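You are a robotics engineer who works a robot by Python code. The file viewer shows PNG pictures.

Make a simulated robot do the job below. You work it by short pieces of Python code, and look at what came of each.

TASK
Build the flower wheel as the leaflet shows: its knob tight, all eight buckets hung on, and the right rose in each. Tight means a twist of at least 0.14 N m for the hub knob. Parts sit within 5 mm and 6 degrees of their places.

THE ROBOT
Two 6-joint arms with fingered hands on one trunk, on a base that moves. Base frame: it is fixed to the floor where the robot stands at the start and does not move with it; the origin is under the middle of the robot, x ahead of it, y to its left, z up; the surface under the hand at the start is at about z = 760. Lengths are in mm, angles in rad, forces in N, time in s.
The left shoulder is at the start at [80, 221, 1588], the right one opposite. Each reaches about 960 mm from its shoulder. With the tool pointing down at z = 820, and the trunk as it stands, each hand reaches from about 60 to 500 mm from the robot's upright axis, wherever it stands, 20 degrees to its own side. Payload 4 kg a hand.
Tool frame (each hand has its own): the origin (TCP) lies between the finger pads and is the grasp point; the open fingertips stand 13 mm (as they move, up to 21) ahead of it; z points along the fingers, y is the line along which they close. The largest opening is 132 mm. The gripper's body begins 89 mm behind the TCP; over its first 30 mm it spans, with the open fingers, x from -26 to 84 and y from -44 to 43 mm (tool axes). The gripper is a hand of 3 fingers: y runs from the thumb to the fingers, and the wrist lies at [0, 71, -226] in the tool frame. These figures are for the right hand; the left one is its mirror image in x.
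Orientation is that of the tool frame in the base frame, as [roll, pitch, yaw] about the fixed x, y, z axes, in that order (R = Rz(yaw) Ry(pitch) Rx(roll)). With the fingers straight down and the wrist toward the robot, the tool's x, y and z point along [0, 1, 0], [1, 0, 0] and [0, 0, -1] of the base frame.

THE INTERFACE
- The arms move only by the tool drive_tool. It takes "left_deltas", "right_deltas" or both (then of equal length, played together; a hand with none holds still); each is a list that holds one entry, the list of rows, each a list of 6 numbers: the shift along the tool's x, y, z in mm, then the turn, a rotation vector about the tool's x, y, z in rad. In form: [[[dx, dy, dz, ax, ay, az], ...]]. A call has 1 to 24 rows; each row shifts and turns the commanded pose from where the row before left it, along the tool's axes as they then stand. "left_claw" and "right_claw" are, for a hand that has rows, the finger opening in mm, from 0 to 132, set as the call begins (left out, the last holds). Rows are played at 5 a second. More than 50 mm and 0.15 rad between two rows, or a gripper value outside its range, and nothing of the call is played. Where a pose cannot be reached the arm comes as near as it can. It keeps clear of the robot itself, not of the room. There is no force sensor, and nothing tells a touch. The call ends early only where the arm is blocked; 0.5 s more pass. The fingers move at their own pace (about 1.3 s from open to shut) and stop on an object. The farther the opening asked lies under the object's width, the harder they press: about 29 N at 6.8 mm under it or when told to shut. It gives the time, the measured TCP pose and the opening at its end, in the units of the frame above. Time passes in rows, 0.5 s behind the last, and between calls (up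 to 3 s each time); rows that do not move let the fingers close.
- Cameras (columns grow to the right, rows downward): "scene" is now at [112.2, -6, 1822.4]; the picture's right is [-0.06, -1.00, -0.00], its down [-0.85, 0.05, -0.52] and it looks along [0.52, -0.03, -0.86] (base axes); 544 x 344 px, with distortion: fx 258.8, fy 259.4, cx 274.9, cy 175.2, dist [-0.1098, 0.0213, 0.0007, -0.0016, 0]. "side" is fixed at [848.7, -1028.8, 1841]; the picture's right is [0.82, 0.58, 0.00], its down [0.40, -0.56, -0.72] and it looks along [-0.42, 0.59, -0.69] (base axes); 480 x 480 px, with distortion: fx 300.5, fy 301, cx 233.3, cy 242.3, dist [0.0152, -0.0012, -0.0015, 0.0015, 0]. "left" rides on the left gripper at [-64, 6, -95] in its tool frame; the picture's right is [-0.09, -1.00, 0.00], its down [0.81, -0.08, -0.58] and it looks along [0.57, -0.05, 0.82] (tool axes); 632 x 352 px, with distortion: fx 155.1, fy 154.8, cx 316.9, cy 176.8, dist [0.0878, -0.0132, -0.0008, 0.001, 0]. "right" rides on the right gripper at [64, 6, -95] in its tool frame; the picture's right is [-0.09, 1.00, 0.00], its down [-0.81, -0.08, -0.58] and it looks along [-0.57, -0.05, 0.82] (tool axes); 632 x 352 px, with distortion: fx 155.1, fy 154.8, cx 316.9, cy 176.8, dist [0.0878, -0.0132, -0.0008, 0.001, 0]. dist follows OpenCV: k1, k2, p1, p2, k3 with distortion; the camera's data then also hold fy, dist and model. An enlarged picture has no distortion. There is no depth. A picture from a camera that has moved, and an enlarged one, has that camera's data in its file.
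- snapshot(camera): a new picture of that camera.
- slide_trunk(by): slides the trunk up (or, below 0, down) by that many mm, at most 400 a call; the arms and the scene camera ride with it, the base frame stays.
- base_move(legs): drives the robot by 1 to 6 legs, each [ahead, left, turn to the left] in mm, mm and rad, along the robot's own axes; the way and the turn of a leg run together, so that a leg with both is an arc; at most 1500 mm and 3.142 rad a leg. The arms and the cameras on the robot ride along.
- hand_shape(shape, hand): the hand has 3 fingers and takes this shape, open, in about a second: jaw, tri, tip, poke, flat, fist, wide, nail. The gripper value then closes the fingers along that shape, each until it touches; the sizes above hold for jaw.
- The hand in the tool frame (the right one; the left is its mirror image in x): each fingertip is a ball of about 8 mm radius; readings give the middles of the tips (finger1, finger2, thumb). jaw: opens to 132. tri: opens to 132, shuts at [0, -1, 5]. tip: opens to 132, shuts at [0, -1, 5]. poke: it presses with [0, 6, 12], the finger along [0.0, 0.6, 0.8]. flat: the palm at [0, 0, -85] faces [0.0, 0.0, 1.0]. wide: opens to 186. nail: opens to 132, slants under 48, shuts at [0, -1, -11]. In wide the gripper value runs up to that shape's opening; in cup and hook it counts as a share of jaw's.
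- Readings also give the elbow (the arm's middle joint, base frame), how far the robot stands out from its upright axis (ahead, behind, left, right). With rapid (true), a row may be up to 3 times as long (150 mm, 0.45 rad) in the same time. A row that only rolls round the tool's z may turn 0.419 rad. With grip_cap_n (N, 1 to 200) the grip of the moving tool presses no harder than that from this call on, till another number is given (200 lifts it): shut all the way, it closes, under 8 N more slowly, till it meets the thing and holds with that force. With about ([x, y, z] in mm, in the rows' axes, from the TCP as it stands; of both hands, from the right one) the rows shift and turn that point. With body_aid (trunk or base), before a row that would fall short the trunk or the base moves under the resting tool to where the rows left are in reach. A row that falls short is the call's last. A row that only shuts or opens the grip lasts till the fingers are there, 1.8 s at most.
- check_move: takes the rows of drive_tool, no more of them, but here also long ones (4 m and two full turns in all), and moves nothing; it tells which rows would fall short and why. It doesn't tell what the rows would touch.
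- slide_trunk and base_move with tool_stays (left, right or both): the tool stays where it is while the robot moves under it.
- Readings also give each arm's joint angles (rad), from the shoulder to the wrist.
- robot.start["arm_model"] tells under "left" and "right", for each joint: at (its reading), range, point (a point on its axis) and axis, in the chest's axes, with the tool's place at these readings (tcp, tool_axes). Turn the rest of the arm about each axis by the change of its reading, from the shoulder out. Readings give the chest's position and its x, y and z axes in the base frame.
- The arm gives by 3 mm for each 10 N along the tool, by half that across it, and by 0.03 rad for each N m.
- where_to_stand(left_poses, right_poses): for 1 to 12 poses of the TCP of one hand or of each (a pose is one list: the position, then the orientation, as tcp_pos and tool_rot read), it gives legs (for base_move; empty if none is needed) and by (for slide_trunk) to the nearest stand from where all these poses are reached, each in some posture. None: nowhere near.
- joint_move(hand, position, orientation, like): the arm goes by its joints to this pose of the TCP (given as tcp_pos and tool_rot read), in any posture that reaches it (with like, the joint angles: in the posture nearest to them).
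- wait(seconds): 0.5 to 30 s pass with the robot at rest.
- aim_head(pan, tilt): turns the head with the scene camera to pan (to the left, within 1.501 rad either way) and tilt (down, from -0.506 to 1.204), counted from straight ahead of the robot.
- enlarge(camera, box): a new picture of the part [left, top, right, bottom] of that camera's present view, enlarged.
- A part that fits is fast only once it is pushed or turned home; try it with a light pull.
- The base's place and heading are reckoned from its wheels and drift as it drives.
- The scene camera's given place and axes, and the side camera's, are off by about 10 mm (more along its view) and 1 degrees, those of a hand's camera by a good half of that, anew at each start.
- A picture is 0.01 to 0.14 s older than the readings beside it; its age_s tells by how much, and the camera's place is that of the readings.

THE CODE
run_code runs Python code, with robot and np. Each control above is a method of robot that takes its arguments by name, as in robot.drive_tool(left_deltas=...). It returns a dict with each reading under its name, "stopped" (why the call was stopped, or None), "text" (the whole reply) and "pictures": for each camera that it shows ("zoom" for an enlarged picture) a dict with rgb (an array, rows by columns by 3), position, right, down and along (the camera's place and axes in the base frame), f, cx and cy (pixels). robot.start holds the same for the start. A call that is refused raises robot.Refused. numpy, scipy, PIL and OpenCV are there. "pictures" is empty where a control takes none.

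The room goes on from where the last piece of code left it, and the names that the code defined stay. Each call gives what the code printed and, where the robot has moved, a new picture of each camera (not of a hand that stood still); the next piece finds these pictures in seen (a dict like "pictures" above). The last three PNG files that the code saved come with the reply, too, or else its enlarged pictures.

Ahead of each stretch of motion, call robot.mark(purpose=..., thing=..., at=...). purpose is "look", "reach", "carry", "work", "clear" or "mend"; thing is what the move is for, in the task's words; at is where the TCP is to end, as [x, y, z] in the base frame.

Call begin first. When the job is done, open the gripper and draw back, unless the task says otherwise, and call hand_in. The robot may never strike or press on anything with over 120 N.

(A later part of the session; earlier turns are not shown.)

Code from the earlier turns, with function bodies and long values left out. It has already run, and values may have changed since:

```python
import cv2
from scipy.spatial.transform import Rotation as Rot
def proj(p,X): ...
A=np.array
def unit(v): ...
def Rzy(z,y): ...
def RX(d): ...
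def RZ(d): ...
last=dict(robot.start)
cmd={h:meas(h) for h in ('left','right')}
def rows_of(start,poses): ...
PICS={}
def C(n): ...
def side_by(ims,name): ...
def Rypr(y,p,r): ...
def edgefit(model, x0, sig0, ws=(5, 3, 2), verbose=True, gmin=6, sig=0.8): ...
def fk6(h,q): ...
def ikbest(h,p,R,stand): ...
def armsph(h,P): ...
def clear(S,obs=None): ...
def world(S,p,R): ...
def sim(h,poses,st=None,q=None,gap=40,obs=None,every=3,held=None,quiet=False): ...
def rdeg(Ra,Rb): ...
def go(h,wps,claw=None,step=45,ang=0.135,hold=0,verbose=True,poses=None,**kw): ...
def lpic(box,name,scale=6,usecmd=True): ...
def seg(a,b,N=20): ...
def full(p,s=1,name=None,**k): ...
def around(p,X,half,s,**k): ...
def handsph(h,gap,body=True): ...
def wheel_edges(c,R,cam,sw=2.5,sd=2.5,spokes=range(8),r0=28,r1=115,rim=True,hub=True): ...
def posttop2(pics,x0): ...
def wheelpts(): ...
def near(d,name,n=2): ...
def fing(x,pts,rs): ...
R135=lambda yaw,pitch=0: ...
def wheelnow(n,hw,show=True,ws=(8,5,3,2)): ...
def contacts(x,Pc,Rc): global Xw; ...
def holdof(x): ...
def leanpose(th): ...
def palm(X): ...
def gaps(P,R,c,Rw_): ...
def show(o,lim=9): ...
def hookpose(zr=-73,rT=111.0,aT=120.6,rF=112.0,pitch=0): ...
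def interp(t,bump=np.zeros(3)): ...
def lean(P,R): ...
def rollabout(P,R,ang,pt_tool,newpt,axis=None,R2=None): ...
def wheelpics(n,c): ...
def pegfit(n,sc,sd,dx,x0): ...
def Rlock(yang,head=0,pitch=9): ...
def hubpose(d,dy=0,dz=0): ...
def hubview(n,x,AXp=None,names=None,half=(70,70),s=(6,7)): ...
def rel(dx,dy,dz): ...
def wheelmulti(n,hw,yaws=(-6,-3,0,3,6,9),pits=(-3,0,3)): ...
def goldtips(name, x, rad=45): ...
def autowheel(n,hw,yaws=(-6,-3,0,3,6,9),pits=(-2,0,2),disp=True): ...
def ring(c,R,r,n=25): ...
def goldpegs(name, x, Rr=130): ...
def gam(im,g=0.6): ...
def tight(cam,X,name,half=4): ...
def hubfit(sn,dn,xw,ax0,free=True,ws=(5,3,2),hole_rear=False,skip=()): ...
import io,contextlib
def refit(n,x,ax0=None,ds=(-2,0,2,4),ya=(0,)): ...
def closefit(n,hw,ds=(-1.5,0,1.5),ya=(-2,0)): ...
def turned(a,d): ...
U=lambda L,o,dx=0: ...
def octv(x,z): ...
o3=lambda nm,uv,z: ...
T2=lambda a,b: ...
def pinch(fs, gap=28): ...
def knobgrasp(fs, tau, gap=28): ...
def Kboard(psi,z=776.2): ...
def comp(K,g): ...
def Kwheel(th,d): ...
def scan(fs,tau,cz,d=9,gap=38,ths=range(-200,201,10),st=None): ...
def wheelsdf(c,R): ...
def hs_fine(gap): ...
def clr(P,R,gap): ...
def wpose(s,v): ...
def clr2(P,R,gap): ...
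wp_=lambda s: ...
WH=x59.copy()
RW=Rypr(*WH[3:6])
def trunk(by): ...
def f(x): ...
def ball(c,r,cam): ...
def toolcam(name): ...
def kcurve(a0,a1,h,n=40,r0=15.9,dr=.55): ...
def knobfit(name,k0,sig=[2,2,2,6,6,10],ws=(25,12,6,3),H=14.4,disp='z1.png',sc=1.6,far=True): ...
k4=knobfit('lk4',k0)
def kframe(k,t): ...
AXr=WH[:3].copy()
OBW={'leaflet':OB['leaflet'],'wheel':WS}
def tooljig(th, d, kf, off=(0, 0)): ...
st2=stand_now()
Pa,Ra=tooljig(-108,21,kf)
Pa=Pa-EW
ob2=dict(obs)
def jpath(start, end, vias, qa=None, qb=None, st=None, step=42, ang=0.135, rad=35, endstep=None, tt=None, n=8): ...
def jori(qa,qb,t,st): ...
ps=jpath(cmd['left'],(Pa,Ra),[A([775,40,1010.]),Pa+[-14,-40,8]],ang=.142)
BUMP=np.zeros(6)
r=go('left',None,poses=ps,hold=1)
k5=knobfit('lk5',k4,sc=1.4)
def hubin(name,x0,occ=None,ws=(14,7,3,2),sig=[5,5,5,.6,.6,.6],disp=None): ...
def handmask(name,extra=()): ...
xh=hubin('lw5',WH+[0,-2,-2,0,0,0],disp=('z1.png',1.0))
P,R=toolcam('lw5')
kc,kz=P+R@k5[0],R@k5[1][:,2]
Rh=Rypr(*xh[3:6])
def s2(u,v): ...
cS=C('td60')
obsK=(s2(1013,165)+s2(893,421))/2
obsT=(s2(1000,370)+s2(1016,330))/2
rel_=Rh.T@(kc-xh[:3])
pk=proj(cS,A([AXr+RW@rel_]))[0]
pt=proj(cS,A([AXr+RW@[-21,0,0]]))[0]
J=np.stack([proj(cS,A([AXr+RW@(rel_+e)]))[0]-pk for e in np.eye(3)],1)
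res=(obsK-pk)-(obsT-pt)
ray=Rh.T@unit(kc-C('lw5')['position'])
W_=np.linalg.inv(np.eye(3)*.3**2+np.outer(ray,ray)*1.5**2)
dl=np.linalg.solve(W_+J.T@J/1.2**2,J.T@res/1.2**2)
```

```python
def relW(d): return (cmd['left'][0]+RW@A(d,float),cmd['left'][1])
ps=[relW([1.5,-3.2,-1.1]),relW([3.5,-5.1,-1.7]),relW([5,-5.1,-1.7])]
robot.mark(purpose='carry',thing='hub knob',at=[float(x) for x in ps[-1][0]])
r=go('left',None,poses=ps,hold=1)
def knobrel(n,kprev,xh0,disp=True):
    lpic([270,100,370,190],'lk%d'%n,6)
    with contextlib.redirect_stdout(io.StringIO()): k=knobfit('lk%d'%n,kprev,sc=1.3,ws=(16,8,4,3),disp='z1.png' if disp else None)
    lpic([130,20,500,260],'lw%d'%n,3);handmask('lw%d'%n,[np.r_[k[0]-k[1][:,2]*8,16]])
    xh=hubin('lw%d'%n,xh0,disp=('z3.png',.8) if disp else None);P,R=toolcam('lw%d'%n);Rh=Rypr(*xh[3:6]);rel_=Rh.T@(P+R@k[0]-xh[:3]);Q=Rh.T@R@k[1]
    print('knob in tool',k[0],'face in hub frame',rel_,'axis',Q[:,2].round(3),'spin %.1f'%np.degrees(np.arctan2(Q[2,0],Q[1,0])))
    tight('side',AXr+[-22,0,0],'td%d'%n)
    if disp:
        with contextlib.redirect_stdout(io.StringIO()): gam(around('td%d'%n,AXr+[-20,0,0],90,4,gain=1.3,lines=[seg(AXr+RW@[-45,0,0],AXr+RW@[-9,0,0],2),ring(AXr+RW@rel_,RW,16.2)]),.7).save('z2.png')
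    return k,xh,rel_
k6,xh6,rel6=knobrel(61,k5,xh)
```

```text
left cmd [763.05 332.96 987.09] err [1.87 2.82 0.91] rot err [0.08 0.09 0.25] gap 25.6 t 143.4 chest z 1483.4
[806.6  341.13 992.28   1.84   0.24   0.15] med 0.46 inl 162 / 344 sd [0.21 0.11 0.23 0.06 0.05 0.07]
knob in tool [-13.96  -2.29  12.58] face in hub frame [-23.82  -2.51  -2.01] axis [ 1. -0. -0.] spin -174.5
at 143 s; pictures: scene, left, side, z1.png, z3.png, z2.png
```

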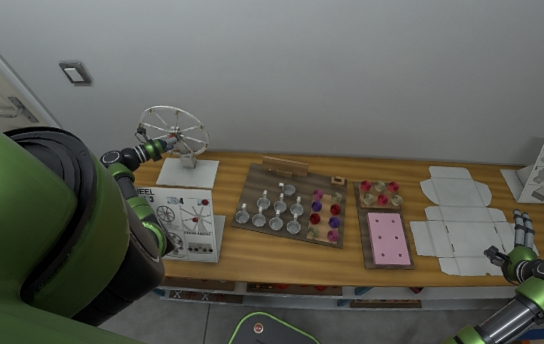

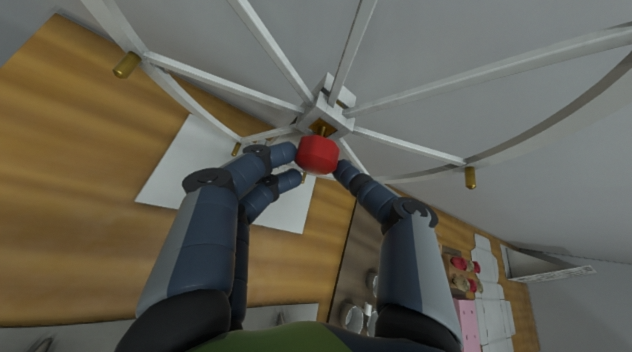

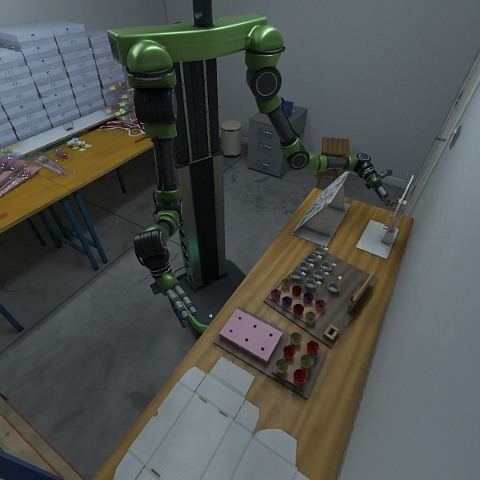

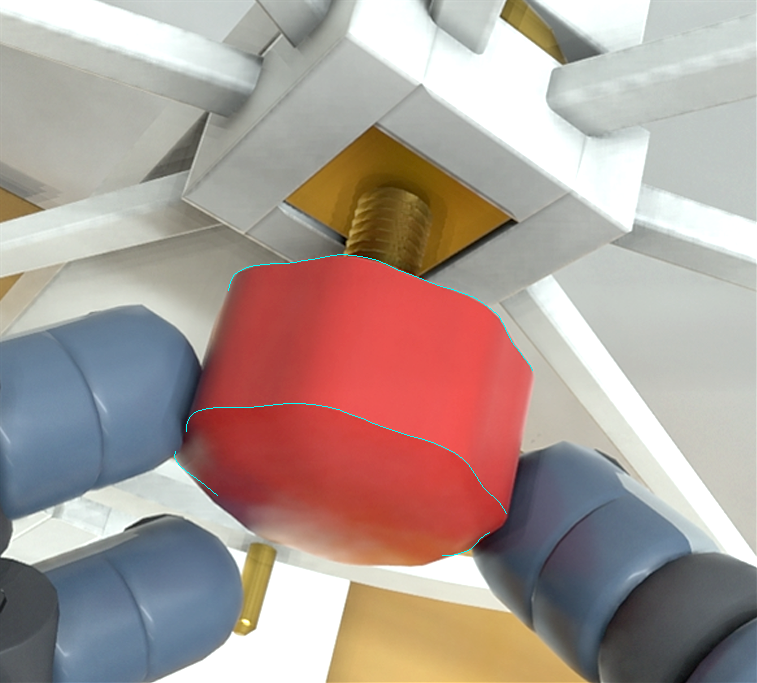

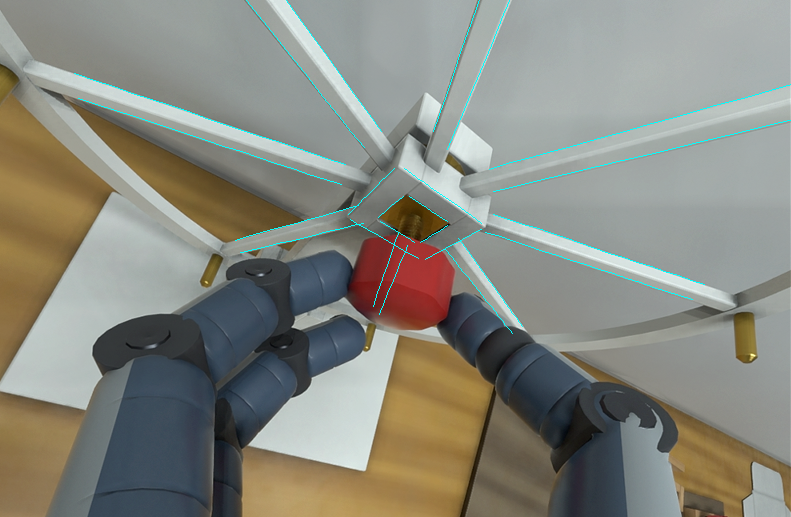

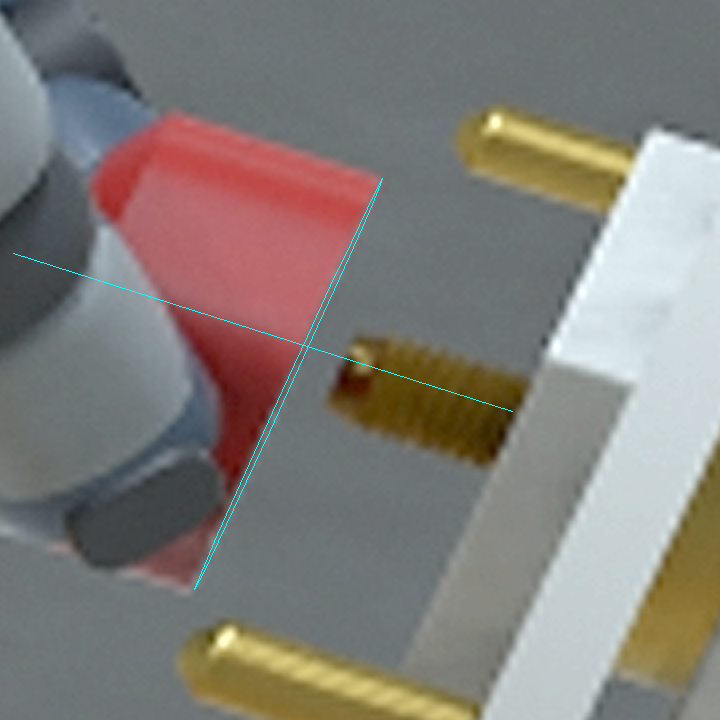

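```python
ps=[relW([.3,.7,.45]),relW([.7,1.4,.9]),relW([1.0,2.0,1.3])]
robot.mark(purpose='carry',thing='hub knob',at=[float(x) for x in ps[-1][0]])
r=go('left',None,poses=ps,hold=0)
k7,xh7,rel7=knobrel(62,k6,xh6)
```

```text
left cmd [763.99 334.99 988.39] err [ 3.53  1.18 -0.39] rot err [0.08 0.09 0.25] gap 25.6 t 144.0 chest z 1483.4
[806.2  340.56 992.64   1.93   0.22   0.28] med 0.47 inl 146 / 344 sd [0.34 0.17 0.39 0.05 0.06 0.06]
knob in tool [-13.96  -2.37  12.73] face in hub frame [-21.39  -1.13  -1.17] axis [ 1. -0.  0.] spin -174.8
at 144 s; pictures: scene, side, z1.png, z3.png, z2.png
```

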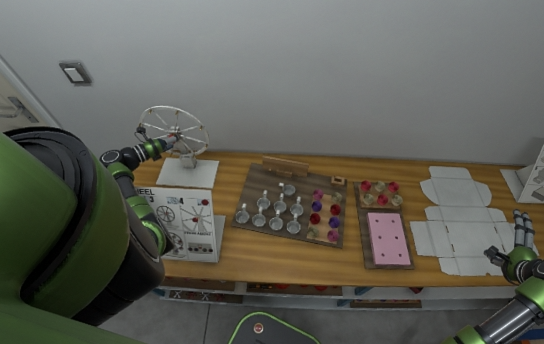

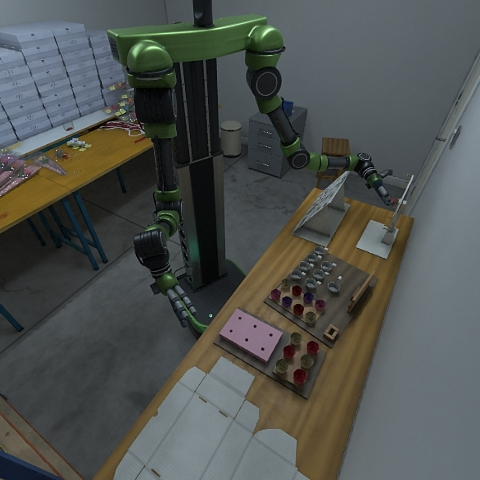

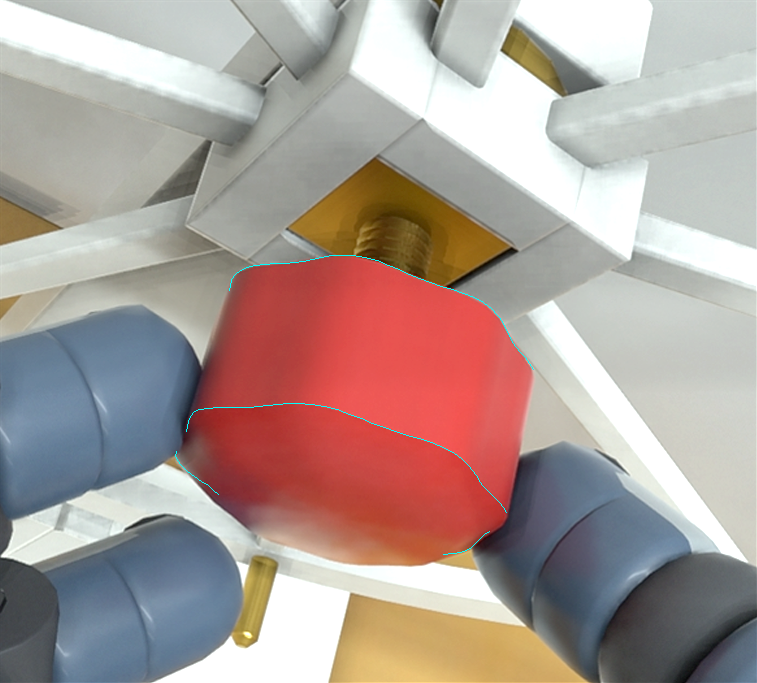

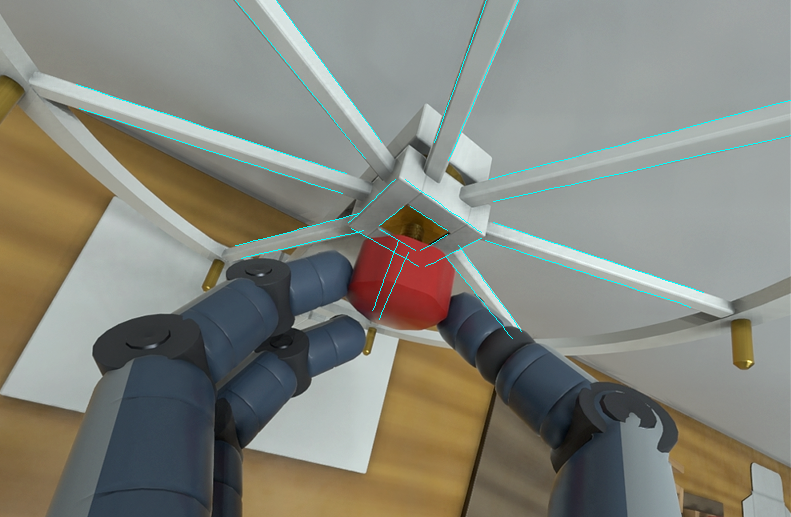

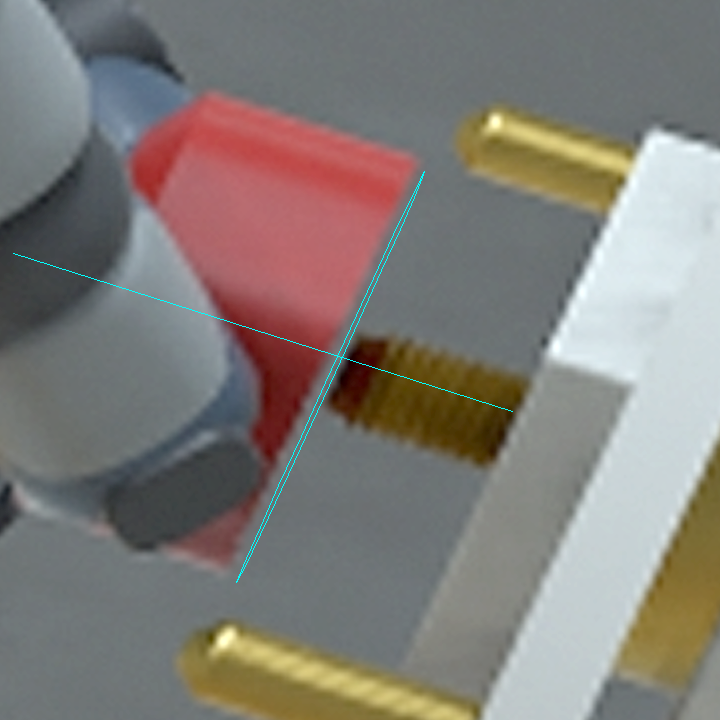

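```python
ps=[relW([.5,.4,.15]),relW([1.5,.6,.2]),relW([2.7,.6,.2]),relW([4,.6,.2]),relW([5,.6,.2])]
robot.mark(purpose='work',thing='hub knob',at=[float(x) for x in ps[-1][0]])
r=go('left',None,poses=ps,hold=0);print(r['left_fingertips'])
k8,xh8,rel8=knobrel(63,k7,xh7)
```

```text
left cmd [768.97 335.74 988.59] err [ 1.56  1.52 -0.69] rot err [0.08 0.09 0.25] gap 25.6 t 145.3 chest z 1483.4
[[-12.2, 22.2, 5.2], [11.5, 18.5, 4.2], [0.2, -22.4, 4.1]]
[804.68 341.7  994.72   1.95   0.     0.22] med 0.33 inl 142 / 344 sd [0.24 0.14 0.28 0.04 0.05 0.05]
knob in tool [-13.92  -2.42  12.87] face in hub frame [-15.65  -1.27  -3.13] axis [ 1. -0. -0.] spin -174.9
at 145 s; pictures: scene, left, side, z1.png, z3.png, z2.png
```

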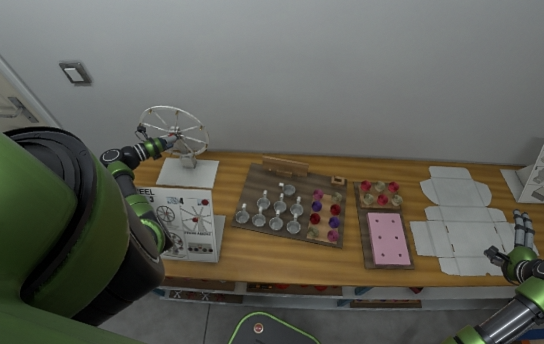

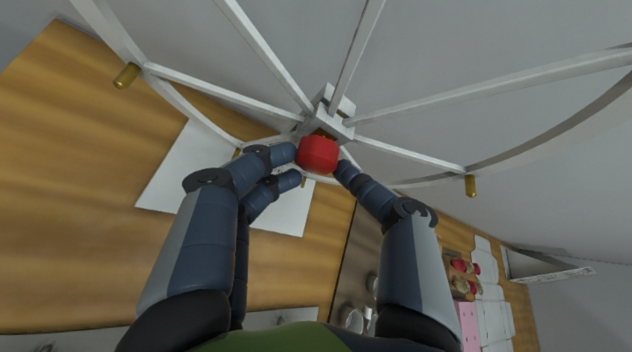

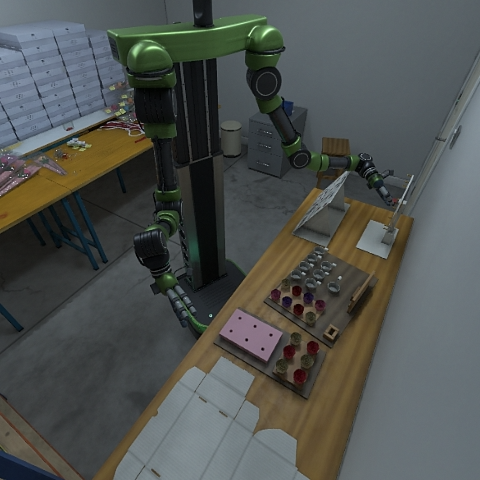

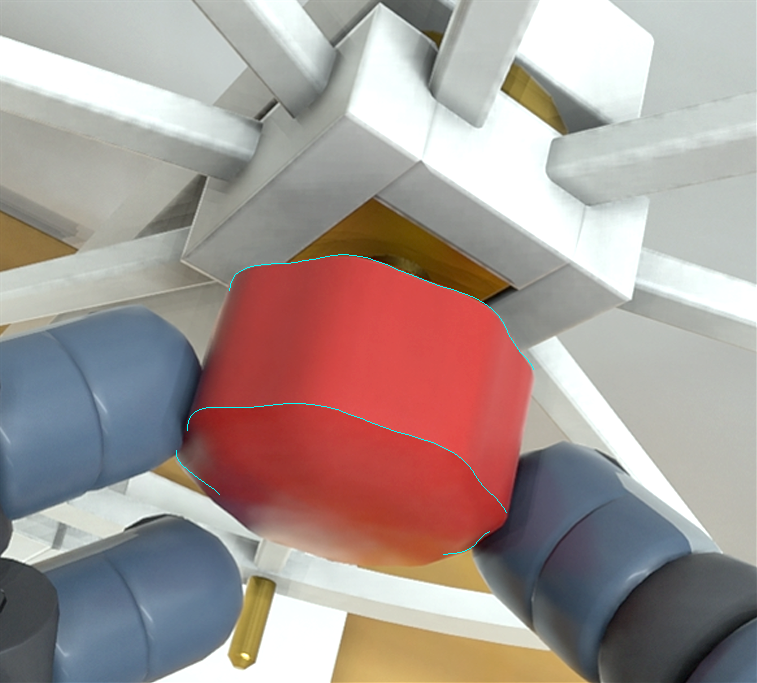

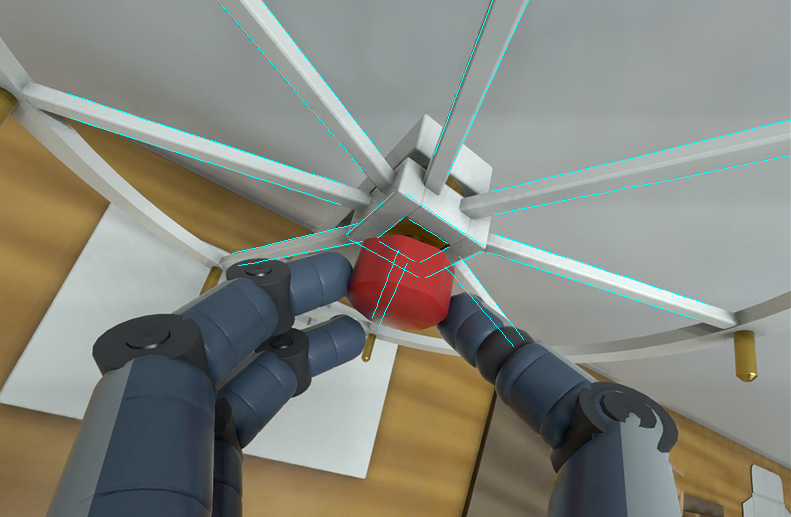

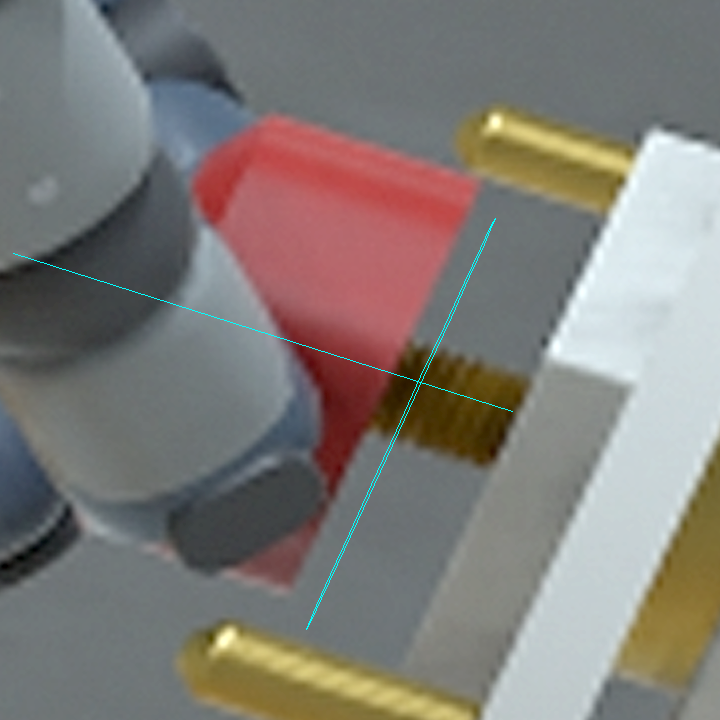

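```python
def sidegap(n,xk0=None,disp=True):
    nm='td%d'%n;p=tight('side',AXr+[-18,0,0],nm);c=C(nm);im=cv2.GaussianBlur(A(p['rgb'],np.float32),(0,0),.8)
    red=(im[...,0]-im[...,1])/(im[...,0]+8)*(im[...,1]-im[...,2]<14)
    # knob face: walk along x on lines of the near side
    xs=np.arange(-36,-2,.05);out=[]
    for a in(75,90,105,120,135,150,165,180,195,210):
        X=AXr+np.c_[xs,np.full(len(xs),15*np.cos(np.radians(a))),np.full(len(xs),15*np.sin(np.radians(a)))]@RW.T;uv=proj(c,X)
        v=cv2.remap(red,uv[:,:1].astype(np.float32),uv[:,1:].astype(np.float32),cv2.INTER_LINEAR)[:,0]
        i=np.nonzero(v>.5*max(v.max(),.3))[0]
        if len(i)>40: out.append(xs[i[-1]])
    def m(x): 
        W=lambda v:AXr+A(v)@RW.T
        return [(nm,W(seg([x[0],-17,16],[x[0],15,17.0],14))),(nm,W(seg([x[0],-17,-12],[x[0],-17,15],14)))]
    xhub=edgefit(lambda x:m(x),[-8.6],[3],ws=(7,3),gmin=2,verbose=False)[0]
    xk=float(np.median(out)) if out else np.nan
    print('knob face x %.2f'%xk,np.round(out,1),'hub face x %.2f'%xhub,'gap %.2f'%(xhub-xk))
    if disp:
        with contextlib.redirect_stdout(io.StringIO()): gam(around(nm,AXr+[-15,0,0],90,4,gain=1.3,lines=[e for _,e in m([xhub])]+[ring(AXr+RW@[xk,0,0],RW,16)]),.7).save('z2.png')
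    return xk,xhub
sidegap(63)
ps=[relW([1.2,0,0]),relW([2.6,0,0]),relW([4,0,0])]
robot.mark(purpose='work',thing='hub knob',at=[float(x) for x in ps[-1][0]])
r=go('left',None,poses=ps,hold=0);print(r['left_fingertips'])
sidegap(64)
lpic([270,100,370,190],'lk64',6);k9=knobfit('lk64',k8,sc=1.3,ws=(16,8,4,3));print(k9[0],k9[1][:,2])
```

```text
knob face x -17.45 [-17.5 -17.5 -17.6 -17.7 -17.5 -17.  -17.5] hub face x -8.62 gap 8.83
left cmd [772.97 335.85 988.59] err [ 3.26  1.97 -0.69] rot err [0.08 0.09 0.25] gap 25.6 t 146.3 chest z 1483.4
[[-12.2, 22.2, 5.2], [11.5, 18.5, 4.2], [0.2, -22.4, 4.1]]
knob face x -12.75 [-12.8 -12.8 -12.9 -12.8 -12.7 -11.8 -12.7] hub face x -8.93 gap 3.82
[-0.58 -0.54 -0.49  0.36 -0.35  0.45 15.9  14.88] med 0.38 inl 83 / 100 sd [0.13 0.19 0.14 0.13 0.09 0.28 0.02 0.05]
[-14.28  -2.16  12.05] [-0.59 -0.17  0.79]
at 146 s; pictures: scene, left, side, z2.png, z1.png
```

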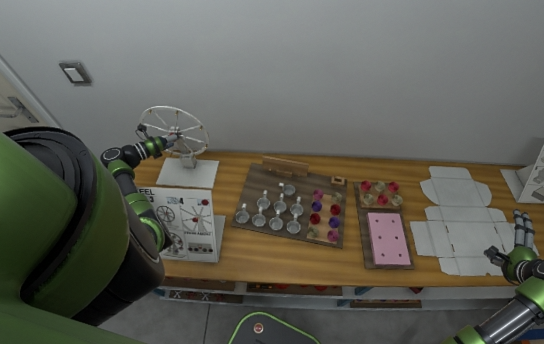

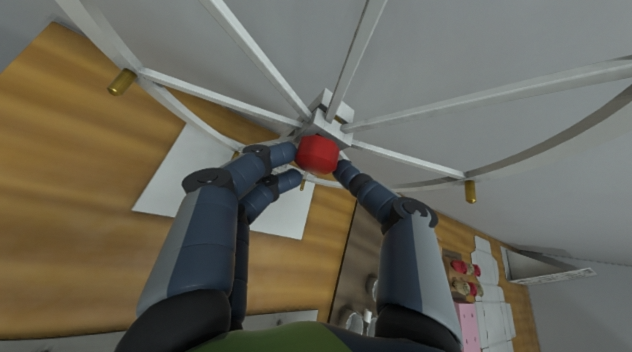

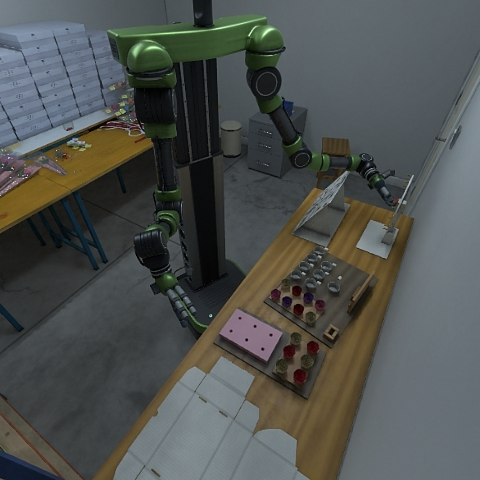

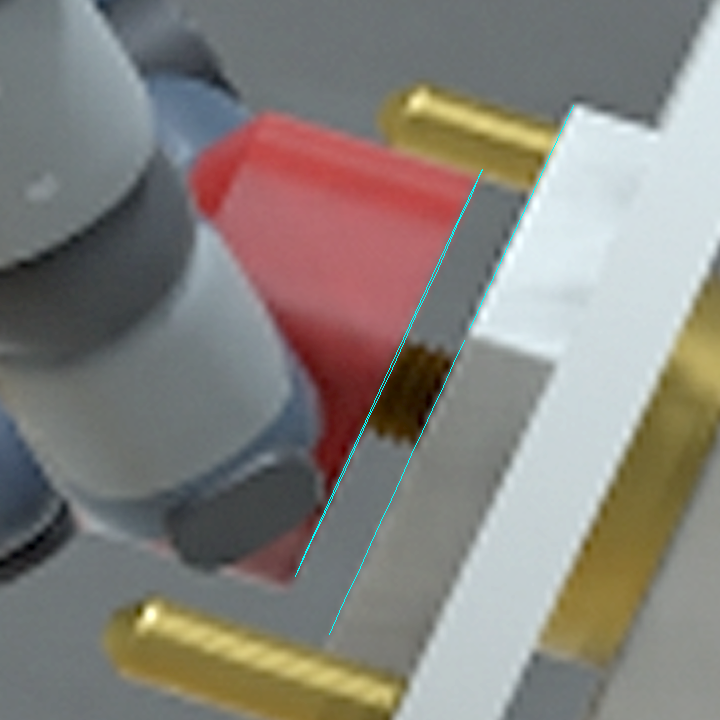

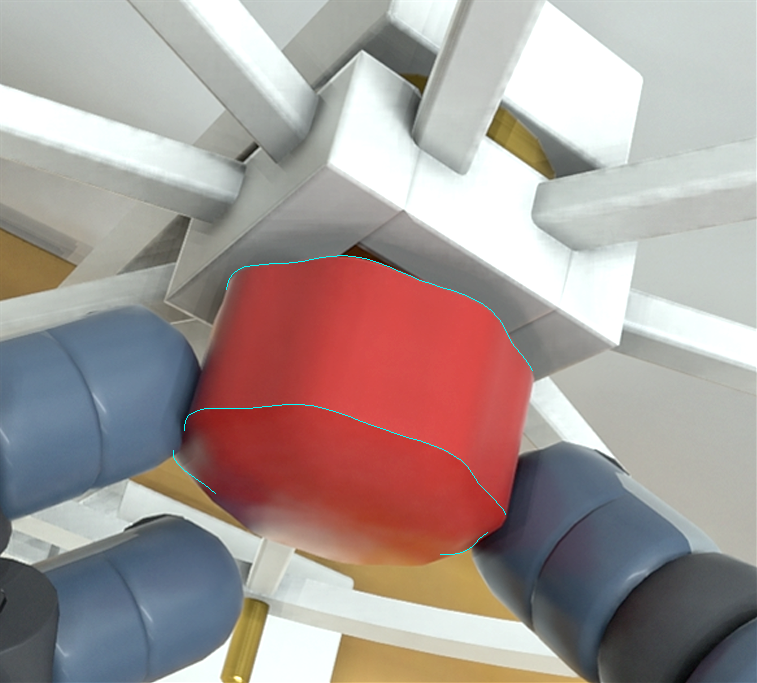

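```python
def screw(start,pt_tool,deg,adv,n=None,axis=None):
    P,R=start;c=P+R@pt_tool;e=RW[:,0] if axis is None else axis;n=n or int(np.ceil(abs(np.radians(deg))/.14));o=[]
    for k in range(1,n+1):
        D=Rot.from_rotvec(e*np.radians(deg)*k/n).as_matrix();o.append((c+D@(P-c)+e*adv*k/n,D@R))
    return o
kpt=A([-14.1,-2.25,12.4]);S0=cmd['left']
ps=screw(S0,kpt,88,1.6)
q=sim('left',ps,gap=28,obs=OBW,quiet=True)
robot.mark(purpose='work',thing='hub knob',at=[float(x) for x in ps[-1][0]])
r=go('left',None,poses=ps,hold=0);print(r['left_fingertips'])
sidegap(65)
lpic([270,100,370,190],'lk65',6);k10=knobfit('lk65',k9,sc=1.3,ws=(16,8,4,3));print(k10[0],k10[1][:,2])
```

```text
n 11 worst 0.0 ext 645 dq 0.13 {'leaflet': (18, 10), 'wheel': (9, 8)}
left cmd [774.4  341.69 988.79] err [2.16 1.34 1.81] rot err [ 0.05 -0.06 -0.21] gap 26.4 t 149.1 chest z 1483.4
[[-12.3, 20.1, 5.0], [11.7, 17.5, 4.6], [0.5, -23.5, 4.5]]
knob face x -11.98 [-11.9 -12.  -12.  -12.1 -11.9  -9.2 -12.  -12.2 -12.3 -12.4] hub face x -8.42 gap 3.55
[  2.52   1.92   0.09  -0.16   0.14 -17.95  15.9   14.94] med 0.41 inl 82 / 100 sd [0.13 0.22 0.14 0.15 0.11 0.31 0.02 0.06]
[-11.81  -3.12  13.8 ] [-0.58 -0.17  0.79]
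at 149 s; pictures: scene, left, side, z2.png, z1.png
```

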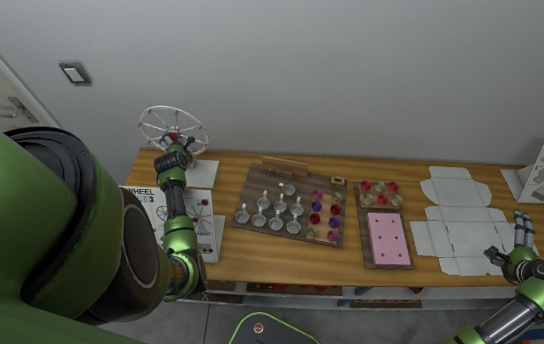

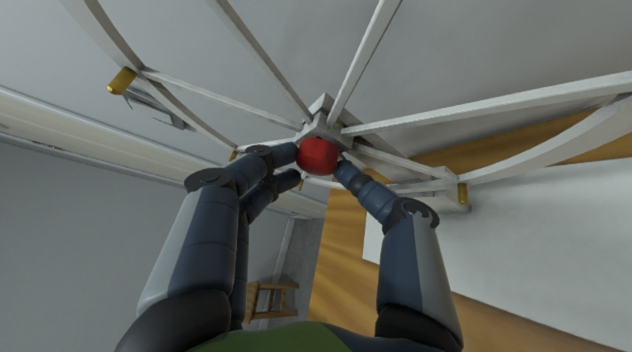

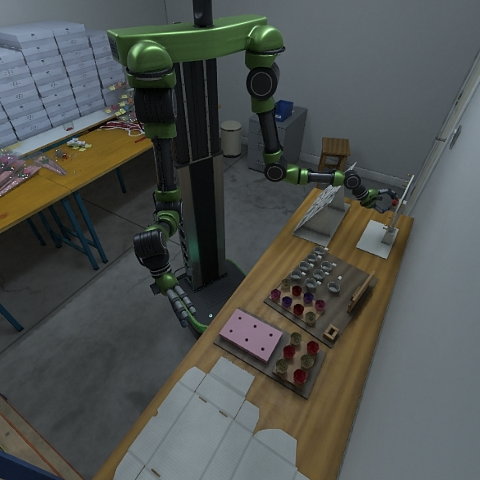

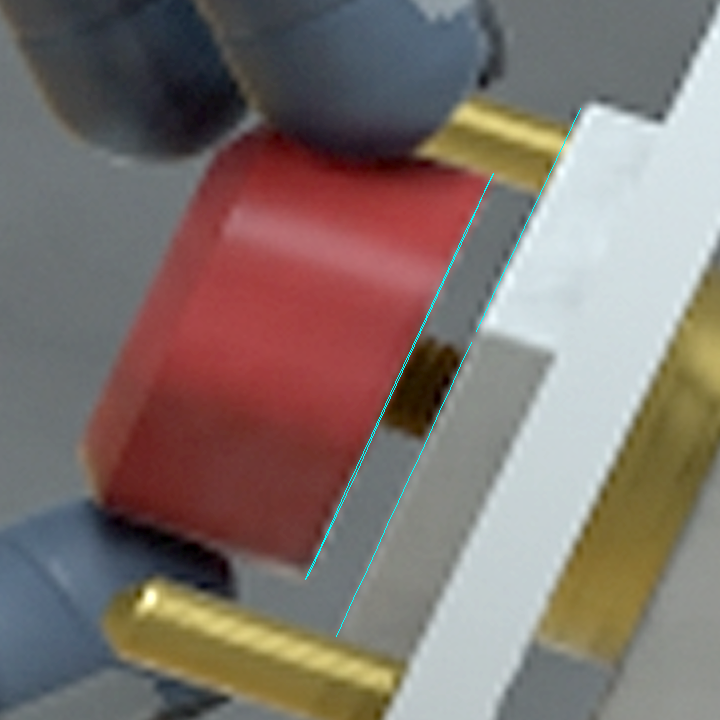

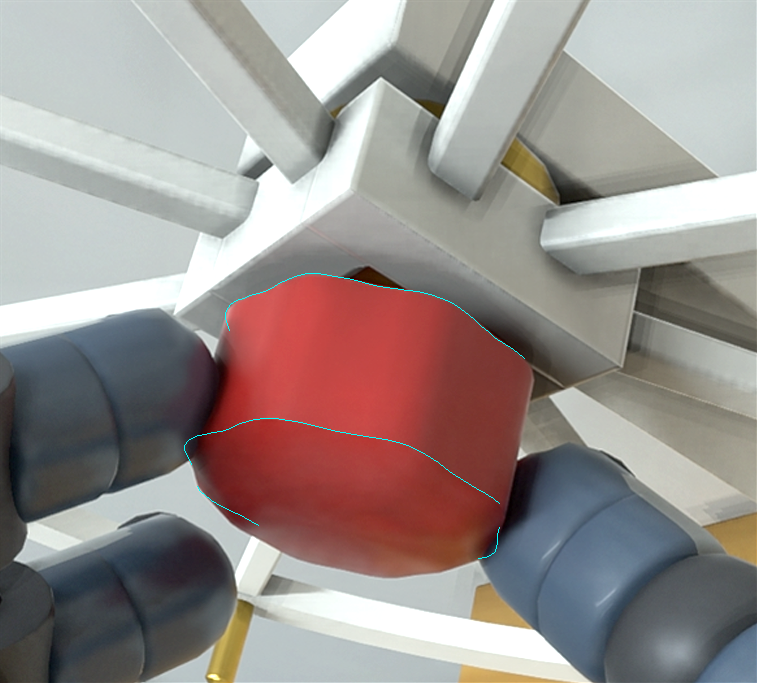

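```python
def Kst(th,d,tau,fs=-1):
    K=(AXr+RW@[-9-d,0,0],RW@RX(th)@Rzy([1,0,0],[0,0,1]));return comp(K,knobgrasp(fs,tau,29))
for cz in(1483,1440):
  stx=(st2[0],st2[1],cz,st2[3])
  for tau in(44,50,55):
    o=[]
    for th in list(range(-145,-115,5))+list(range(-30,1,5)):
        P,R=Kst(th,10.5,tau);q,e,Pj=ikbest('left',P,R,stx);cl=clear(np.vstack([armsph('left',Pj),world(handsph('left',40),P,R)]),OBW)
        o.append((th,round(cl['leaflet']),round(cl['wheel']),round(np.linalg.norm(Pj[4]-Pj[1]))+round(e)))
    print(cz,tau,o)
```

```text
1483 44 [(-145, 1, 3, 746), (-140, 9, 3, 736), (-135, 15, 2, 726), (-130, 20, 2, 715), (-125, 25, 3, 704), (-120, 31, 4, 694), (-30, 40, 4, 580), (-25, 33, 4, 582), (-20, 25, 5, 586), (-15, 17, 6, 590), (-10, 8, 6, 596), (-5, -1, 7, 603), (0, -11, 7, 610)]
1483 50 [(-145, 18, 3, 758), (-140, 28, 2, 746), (-135, 37, 2, 734), (-130, 44, 2, 723), (-125, 47, 3, 711), (-120, 52, 4, 700), (-30, 49, 4, 581), (-25, 41, 4, 585), (-20, 32, 5, 589), (-15, 22, 6, 595), (-10, 12, 6, 602), (-5, 2, 7, 610), (0, -9, 7, 618)]
1483 55 [(-145, 31, -4, 765), (-140, 41, 2, 753), (-135, 53, 2, 743), (-130, 62, 2, 731), (-125, 68, 3, 719), (-120, 70, 4, 706), (-30, 58, 4, 585), (-25, 49, 4, 589), (-20, 39, 0, 595), (-15, 29, -5, 601), (-10, 18, -4, 609), (-5, 8, 3, 617), (0, -2, 7, 627)]
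1440 44 [(-145, -7, 3, 720), (-140, -5, 3, 711), (-135, 0, 2, 701), (-130, 7, 2, 691), (-125, 14, 3, 680), (-120, 21, 4, 670), (-30, 31, 4, 553), (-25, 24, 4, 555), (-20, 16, 5, 558), (-15, 8, 6, 563), (-10, -1, 6, 568), (-5, -10, 7, 574), (0, -20, 7, 581)]
1440 50 [(-145, 13, 3, 733), (-140, 23, 2, 722), (-135, 23, 2, 711), (-130, 28, 2, 700), (-125, 34, 3, 688), (-120, 41, 4, 677), (-30, 41, 4, 556), (-25, 32, 4, 559), (-20, 23, 5, 563), (-15, 14, 6, 568), (-10, 3, 6, 574), (-5, -7, 7, 581), (0, -18, 7, 589)]
1440 55 [(-145, 30, -4, 744), (-140, 35, 2, 729), (-135, 46, 2, 721), (-130, 47, 2, 709), (-125, 53, 3, 697), (-120, 54, 4, 685), (-30, 44, 4, 561), (-25, 37, 4, 564), (-20, 30, 0, 569), (-15, 20, -5, 574), (-10, 11, -4, 581), (-5, 0, 3, 589), (0, -11, 7, 598)]
at 149 s; pictures: none, as the robot has not moved
```

```python
TH0,TH1,DK,TK=-125,-12.5,11.2,50
ES,EE=A([2.8,3.8,-.6]),A([2.1,0,-.4])
def spose(th,tau=None,d=None,ex=(0,0,0)):
    P,R=Kst(th,DK if d is None else d,TK if tau is None else tau);t=(th-TH0)/(TH1-TH0)
    return P-RW@(ES+(EE-ES)*t+A(ex,float)),R
print('now',cmd['left'][0],'model',spose(-20,37,14.5)[0],rdeg(cmd['left'][1],spose(-20,37,14.5)[1]))
N=14;ps=[spose(-20+(TH0+20)*k/N,37+13*min(1,k/9),14.5+(DK-14.5)*k/N,ex=(0,1.2*min(1,k/2),0)) for k in range(1,N+1)]
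q=sim('left',ps,gap=40,obs=OBW,quiet=True);rr=A(rows_of(cmd['left'],ps));print(np.linalg.norm(rr[:,3:],axis=1).max())
robot.mark(purpose='reach',thing='hub knob',at=[float(x) for x in ps[-1][0]])
r=go('left',None,poses=ps,claw=40,hold=0);print(r['left_fingertips'])
sidegap(66)
def knobguess(spin=0):
    P,R=cmd['left'];c,F=pinch(-1,29);g=knobgrasp(-1,TK,29);ax=g[1].T@[0,0,1];return c+ax*(DK-3.5),Rzy(ax,F[:,1])@RZ(spin)
def knobtool(n,gapnow,spins=(0,15,30)):
    nm='lk%d'%n;lpic([270,100,370,190],nm,6);c,F=pinch(-1,29);ax=knobgrasp(-1,TK,29)[1].T@[0,0,1];res=[]
    for s in spins:
        f=io.StringIO()
        with contextlib.redirect_stdout(f): k=knobfit(nm,(c+ax*(DK-gapnow),Rzy(ax,F[:,1])@RZ(s)),sig=[3,3,3,.7,.7,10],ws=(22,12,6,3),disp=None,far=False)
        res.append((int(f.getvalue().split('inl')[1].split()[0]),k))
    k=max(res,key=lambda t:t[0])[1];k=knobfit(nm,k,sig=[1,1,1,.5,.5,3],ws=(4,3),sc=1.3,far=False)
    R=cmd['left'][1];off=RW.T@R@(c-k[0]);Q=RW.T@R@k[1];pl=k[1].T@F[:,1]
    print('pinch centre from the knob face (hub axes)',off,'pinch line vs lobes %.0f'%(np.degrees(np.arctan2(pl[1],pl[0]))%45));return k,off
k,off=knobtool(66,3.5)
```

```text
now [774.4  341.69 988.79] model [775.35 342.48 989.2 ] [-0.66  0.02  0.24]
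n 14 worst 0.0 ext 705 dq 0.19 {'leaflet': (29, 0), 'wheel': (7, 13)}
0.13330184501264802
left cmd [777.94 335.08 991.86] err [3.68 0.92 1.04] rot err [ 0.18 -0.    0.13] gap 40.3 t 152.8 chest z 1483.4
[[-11.5, 28.0, 5.1], [12.9, 27.6, 5.1], [0.0, -29.1, 4.1]]
knob face x -16.35 [-12.8 -27.  -24.5 -19.9 -12.9 -12.9] hub face x -9.15 gap 7.20
[-0.34  0.09 -0.26  0.38  0.69 -1.49 15.9  14.15] med 0.38 inl 34 / 80 sd [0.43 0.24 0.16 0.23 0.4  1.32 0.02 0.09]
pinch centre from the knob face (hub axes) [-5.73 -9.02 -7.15] pinch line vs lobes 18
at 153 s; pictures: scene, left, side, z2.png, z1.png
```

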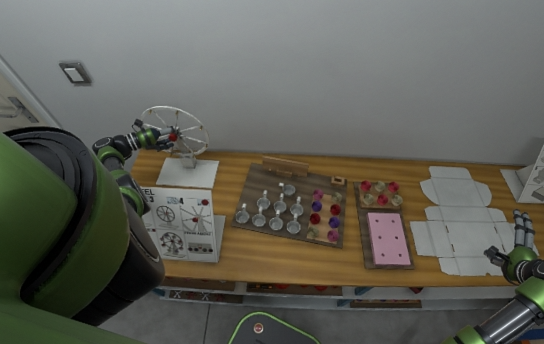

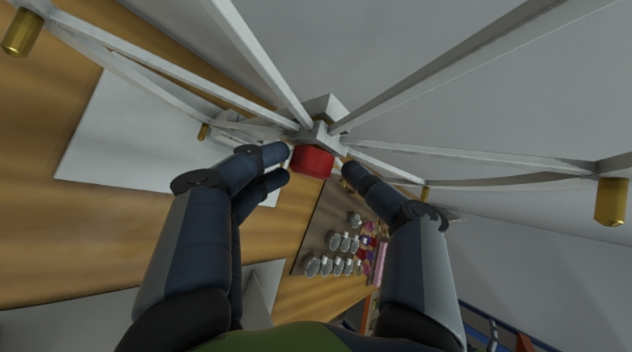

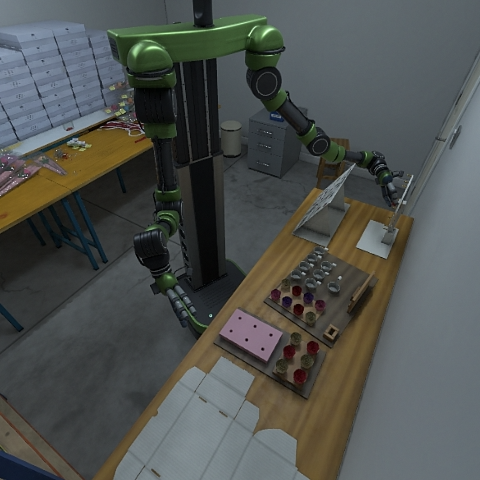

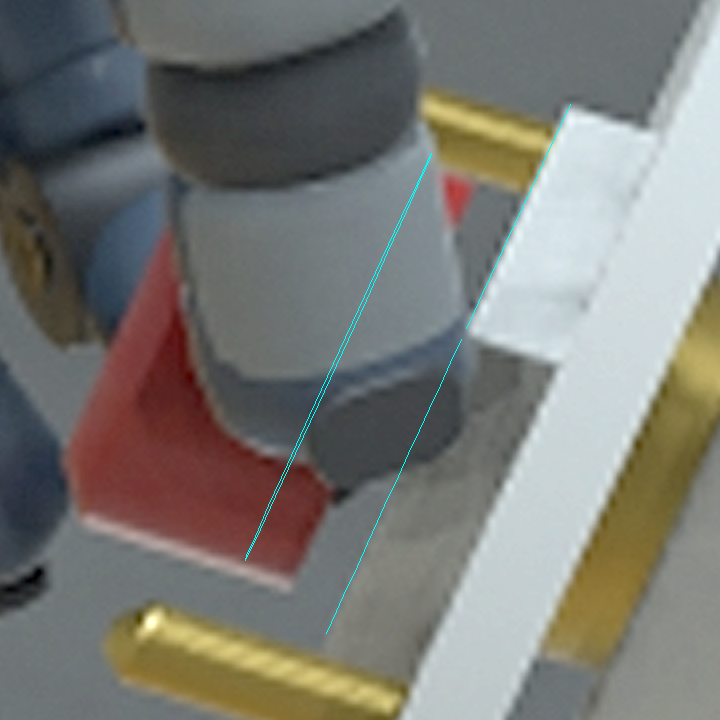

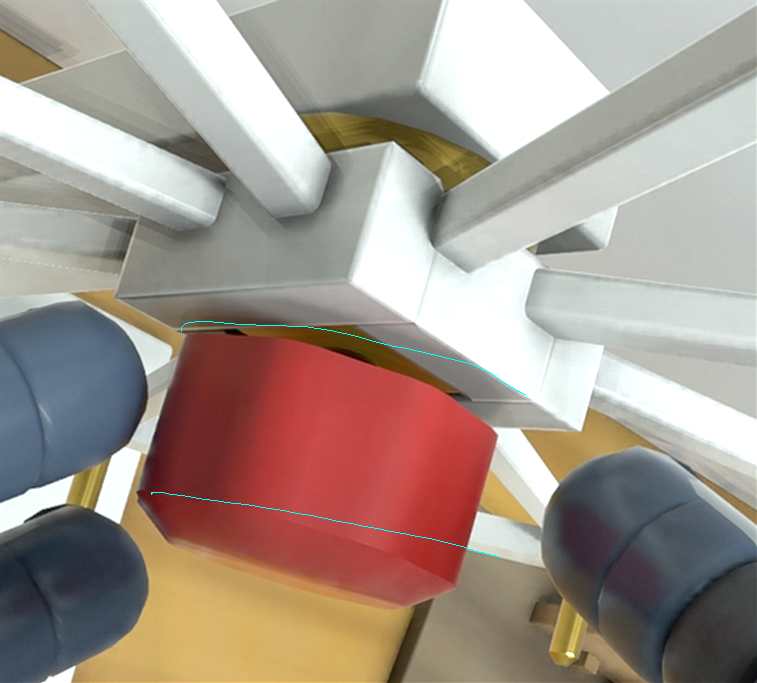

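```python
ES=A([3.2,2.5,.5])
def stroke(th0=TH0,th1=TH1,claw=19,cap=15,n=14,pre=2):
    ps=[spose(th0)]*pre+[spose(th0+(th1-th0)*k/n) for k in range(1,n+1)]
    robot.mark(purpose='work',thing='hub knob',at=[float(x) for x in ps[-1][0]])
    r=go('left',None,poses=ps,claw=claw,grip_cap_n=cap);print(r['left_fingertips']);return r
def back(th0=TH1,th1=TH0,n=14):
    ps=[spose(th0+(th1-th0)*k/n) for k in range(1,n+1)]
    robot.mark(purpose='reach',thing='hub knob',at=[float(x) for x in ps[-1][0]])
    return go('left',None,poses=ps,claw=40)
r=stroke();sidegap(67)
p=lpic([270,110,370,200],'lk67',6);gam(full(p,1.3,gain=1.4),.8).save('z1.png')
```

```text
left cmd [778.46 341.45 989.75] err [2.59 0.25 0.75] rot err [-0.08 -0.22 -0.12] gap 26.0 t 156.6 chest z 1483.5
[[-11.9, 21.0, 5.1], [12.1, 14.9, 3.0], [0.3, -21.3, 3.3]]
knob face x -12.63 [-12.7 -12.7 -12.7 -12.6  -9.9  -9.9 -12.5 -12.6 -12.8 -12.9] hub face x -9.25 gap 3.38
at 157 s; pictures: scene, left, side, z2.png, z1.png
```

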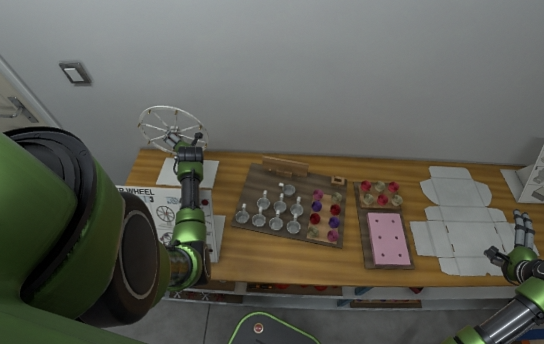

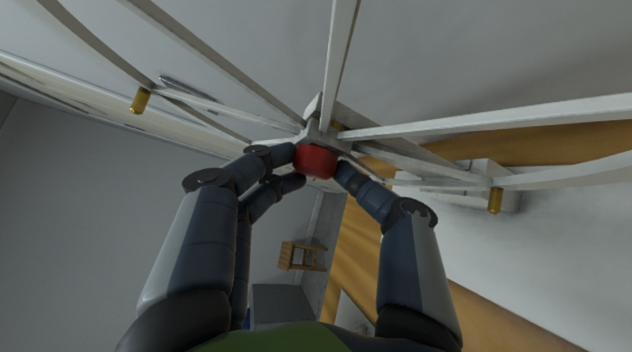

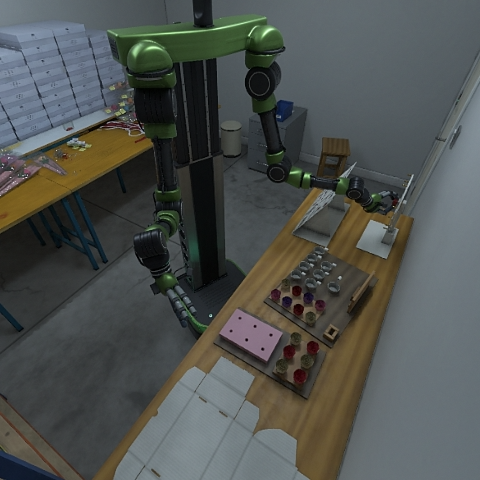

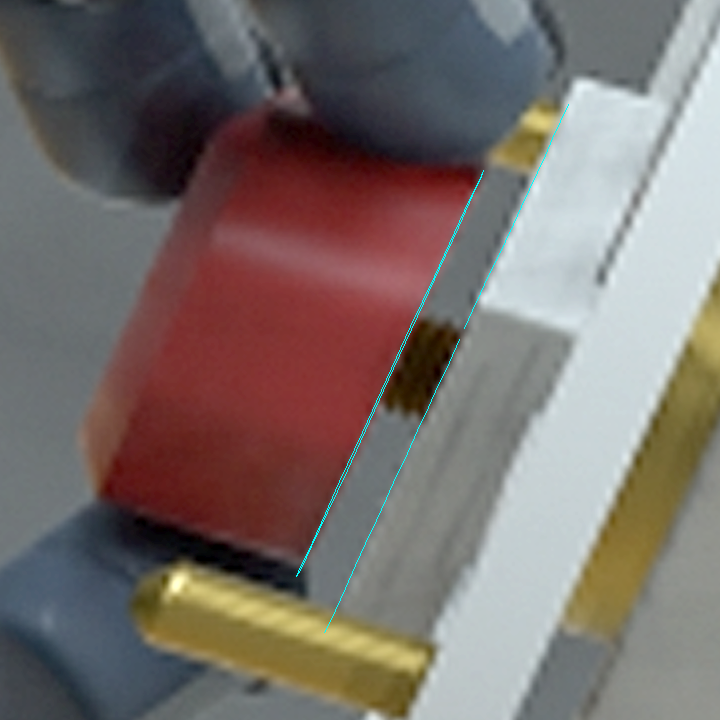

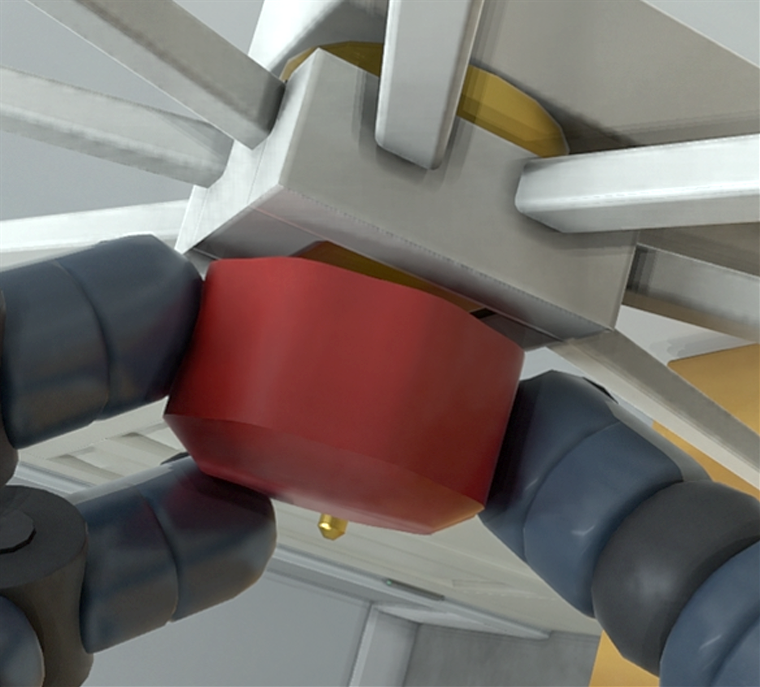

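```python
def postx(n):
    nm='td%d'%n;W=lambda v:AXr+A(v)@RW.T
    def m(x): return [(nm,W(seg([x[0],-14.9,-18],[x[0],-14.9,-55],20))),(nm,W(seg([x[0]+2,-14.9,15.1+x[1]],[x[0]+12,-14.9,15.1+x[1]],10)))]
    x=edgefit(m,[9.5,0],[3,3],ws=(9,4,2),gmin=2,verbose=False);return x,[e for _,e in m(x)]
for n in(63,64,65,67):
    x,L=postx(n);print(n,x)
gam(full(PICS['td67'],1.6,gain=1.3,lines=L),.7).save('z1.png')
```

```text
63 [ 9.03 -0.56]
64 [ 8.81 -0.42]
65 [9.45 0.07]
67 [8.62 2.07]
at 157 s; pictures: z1.png
```

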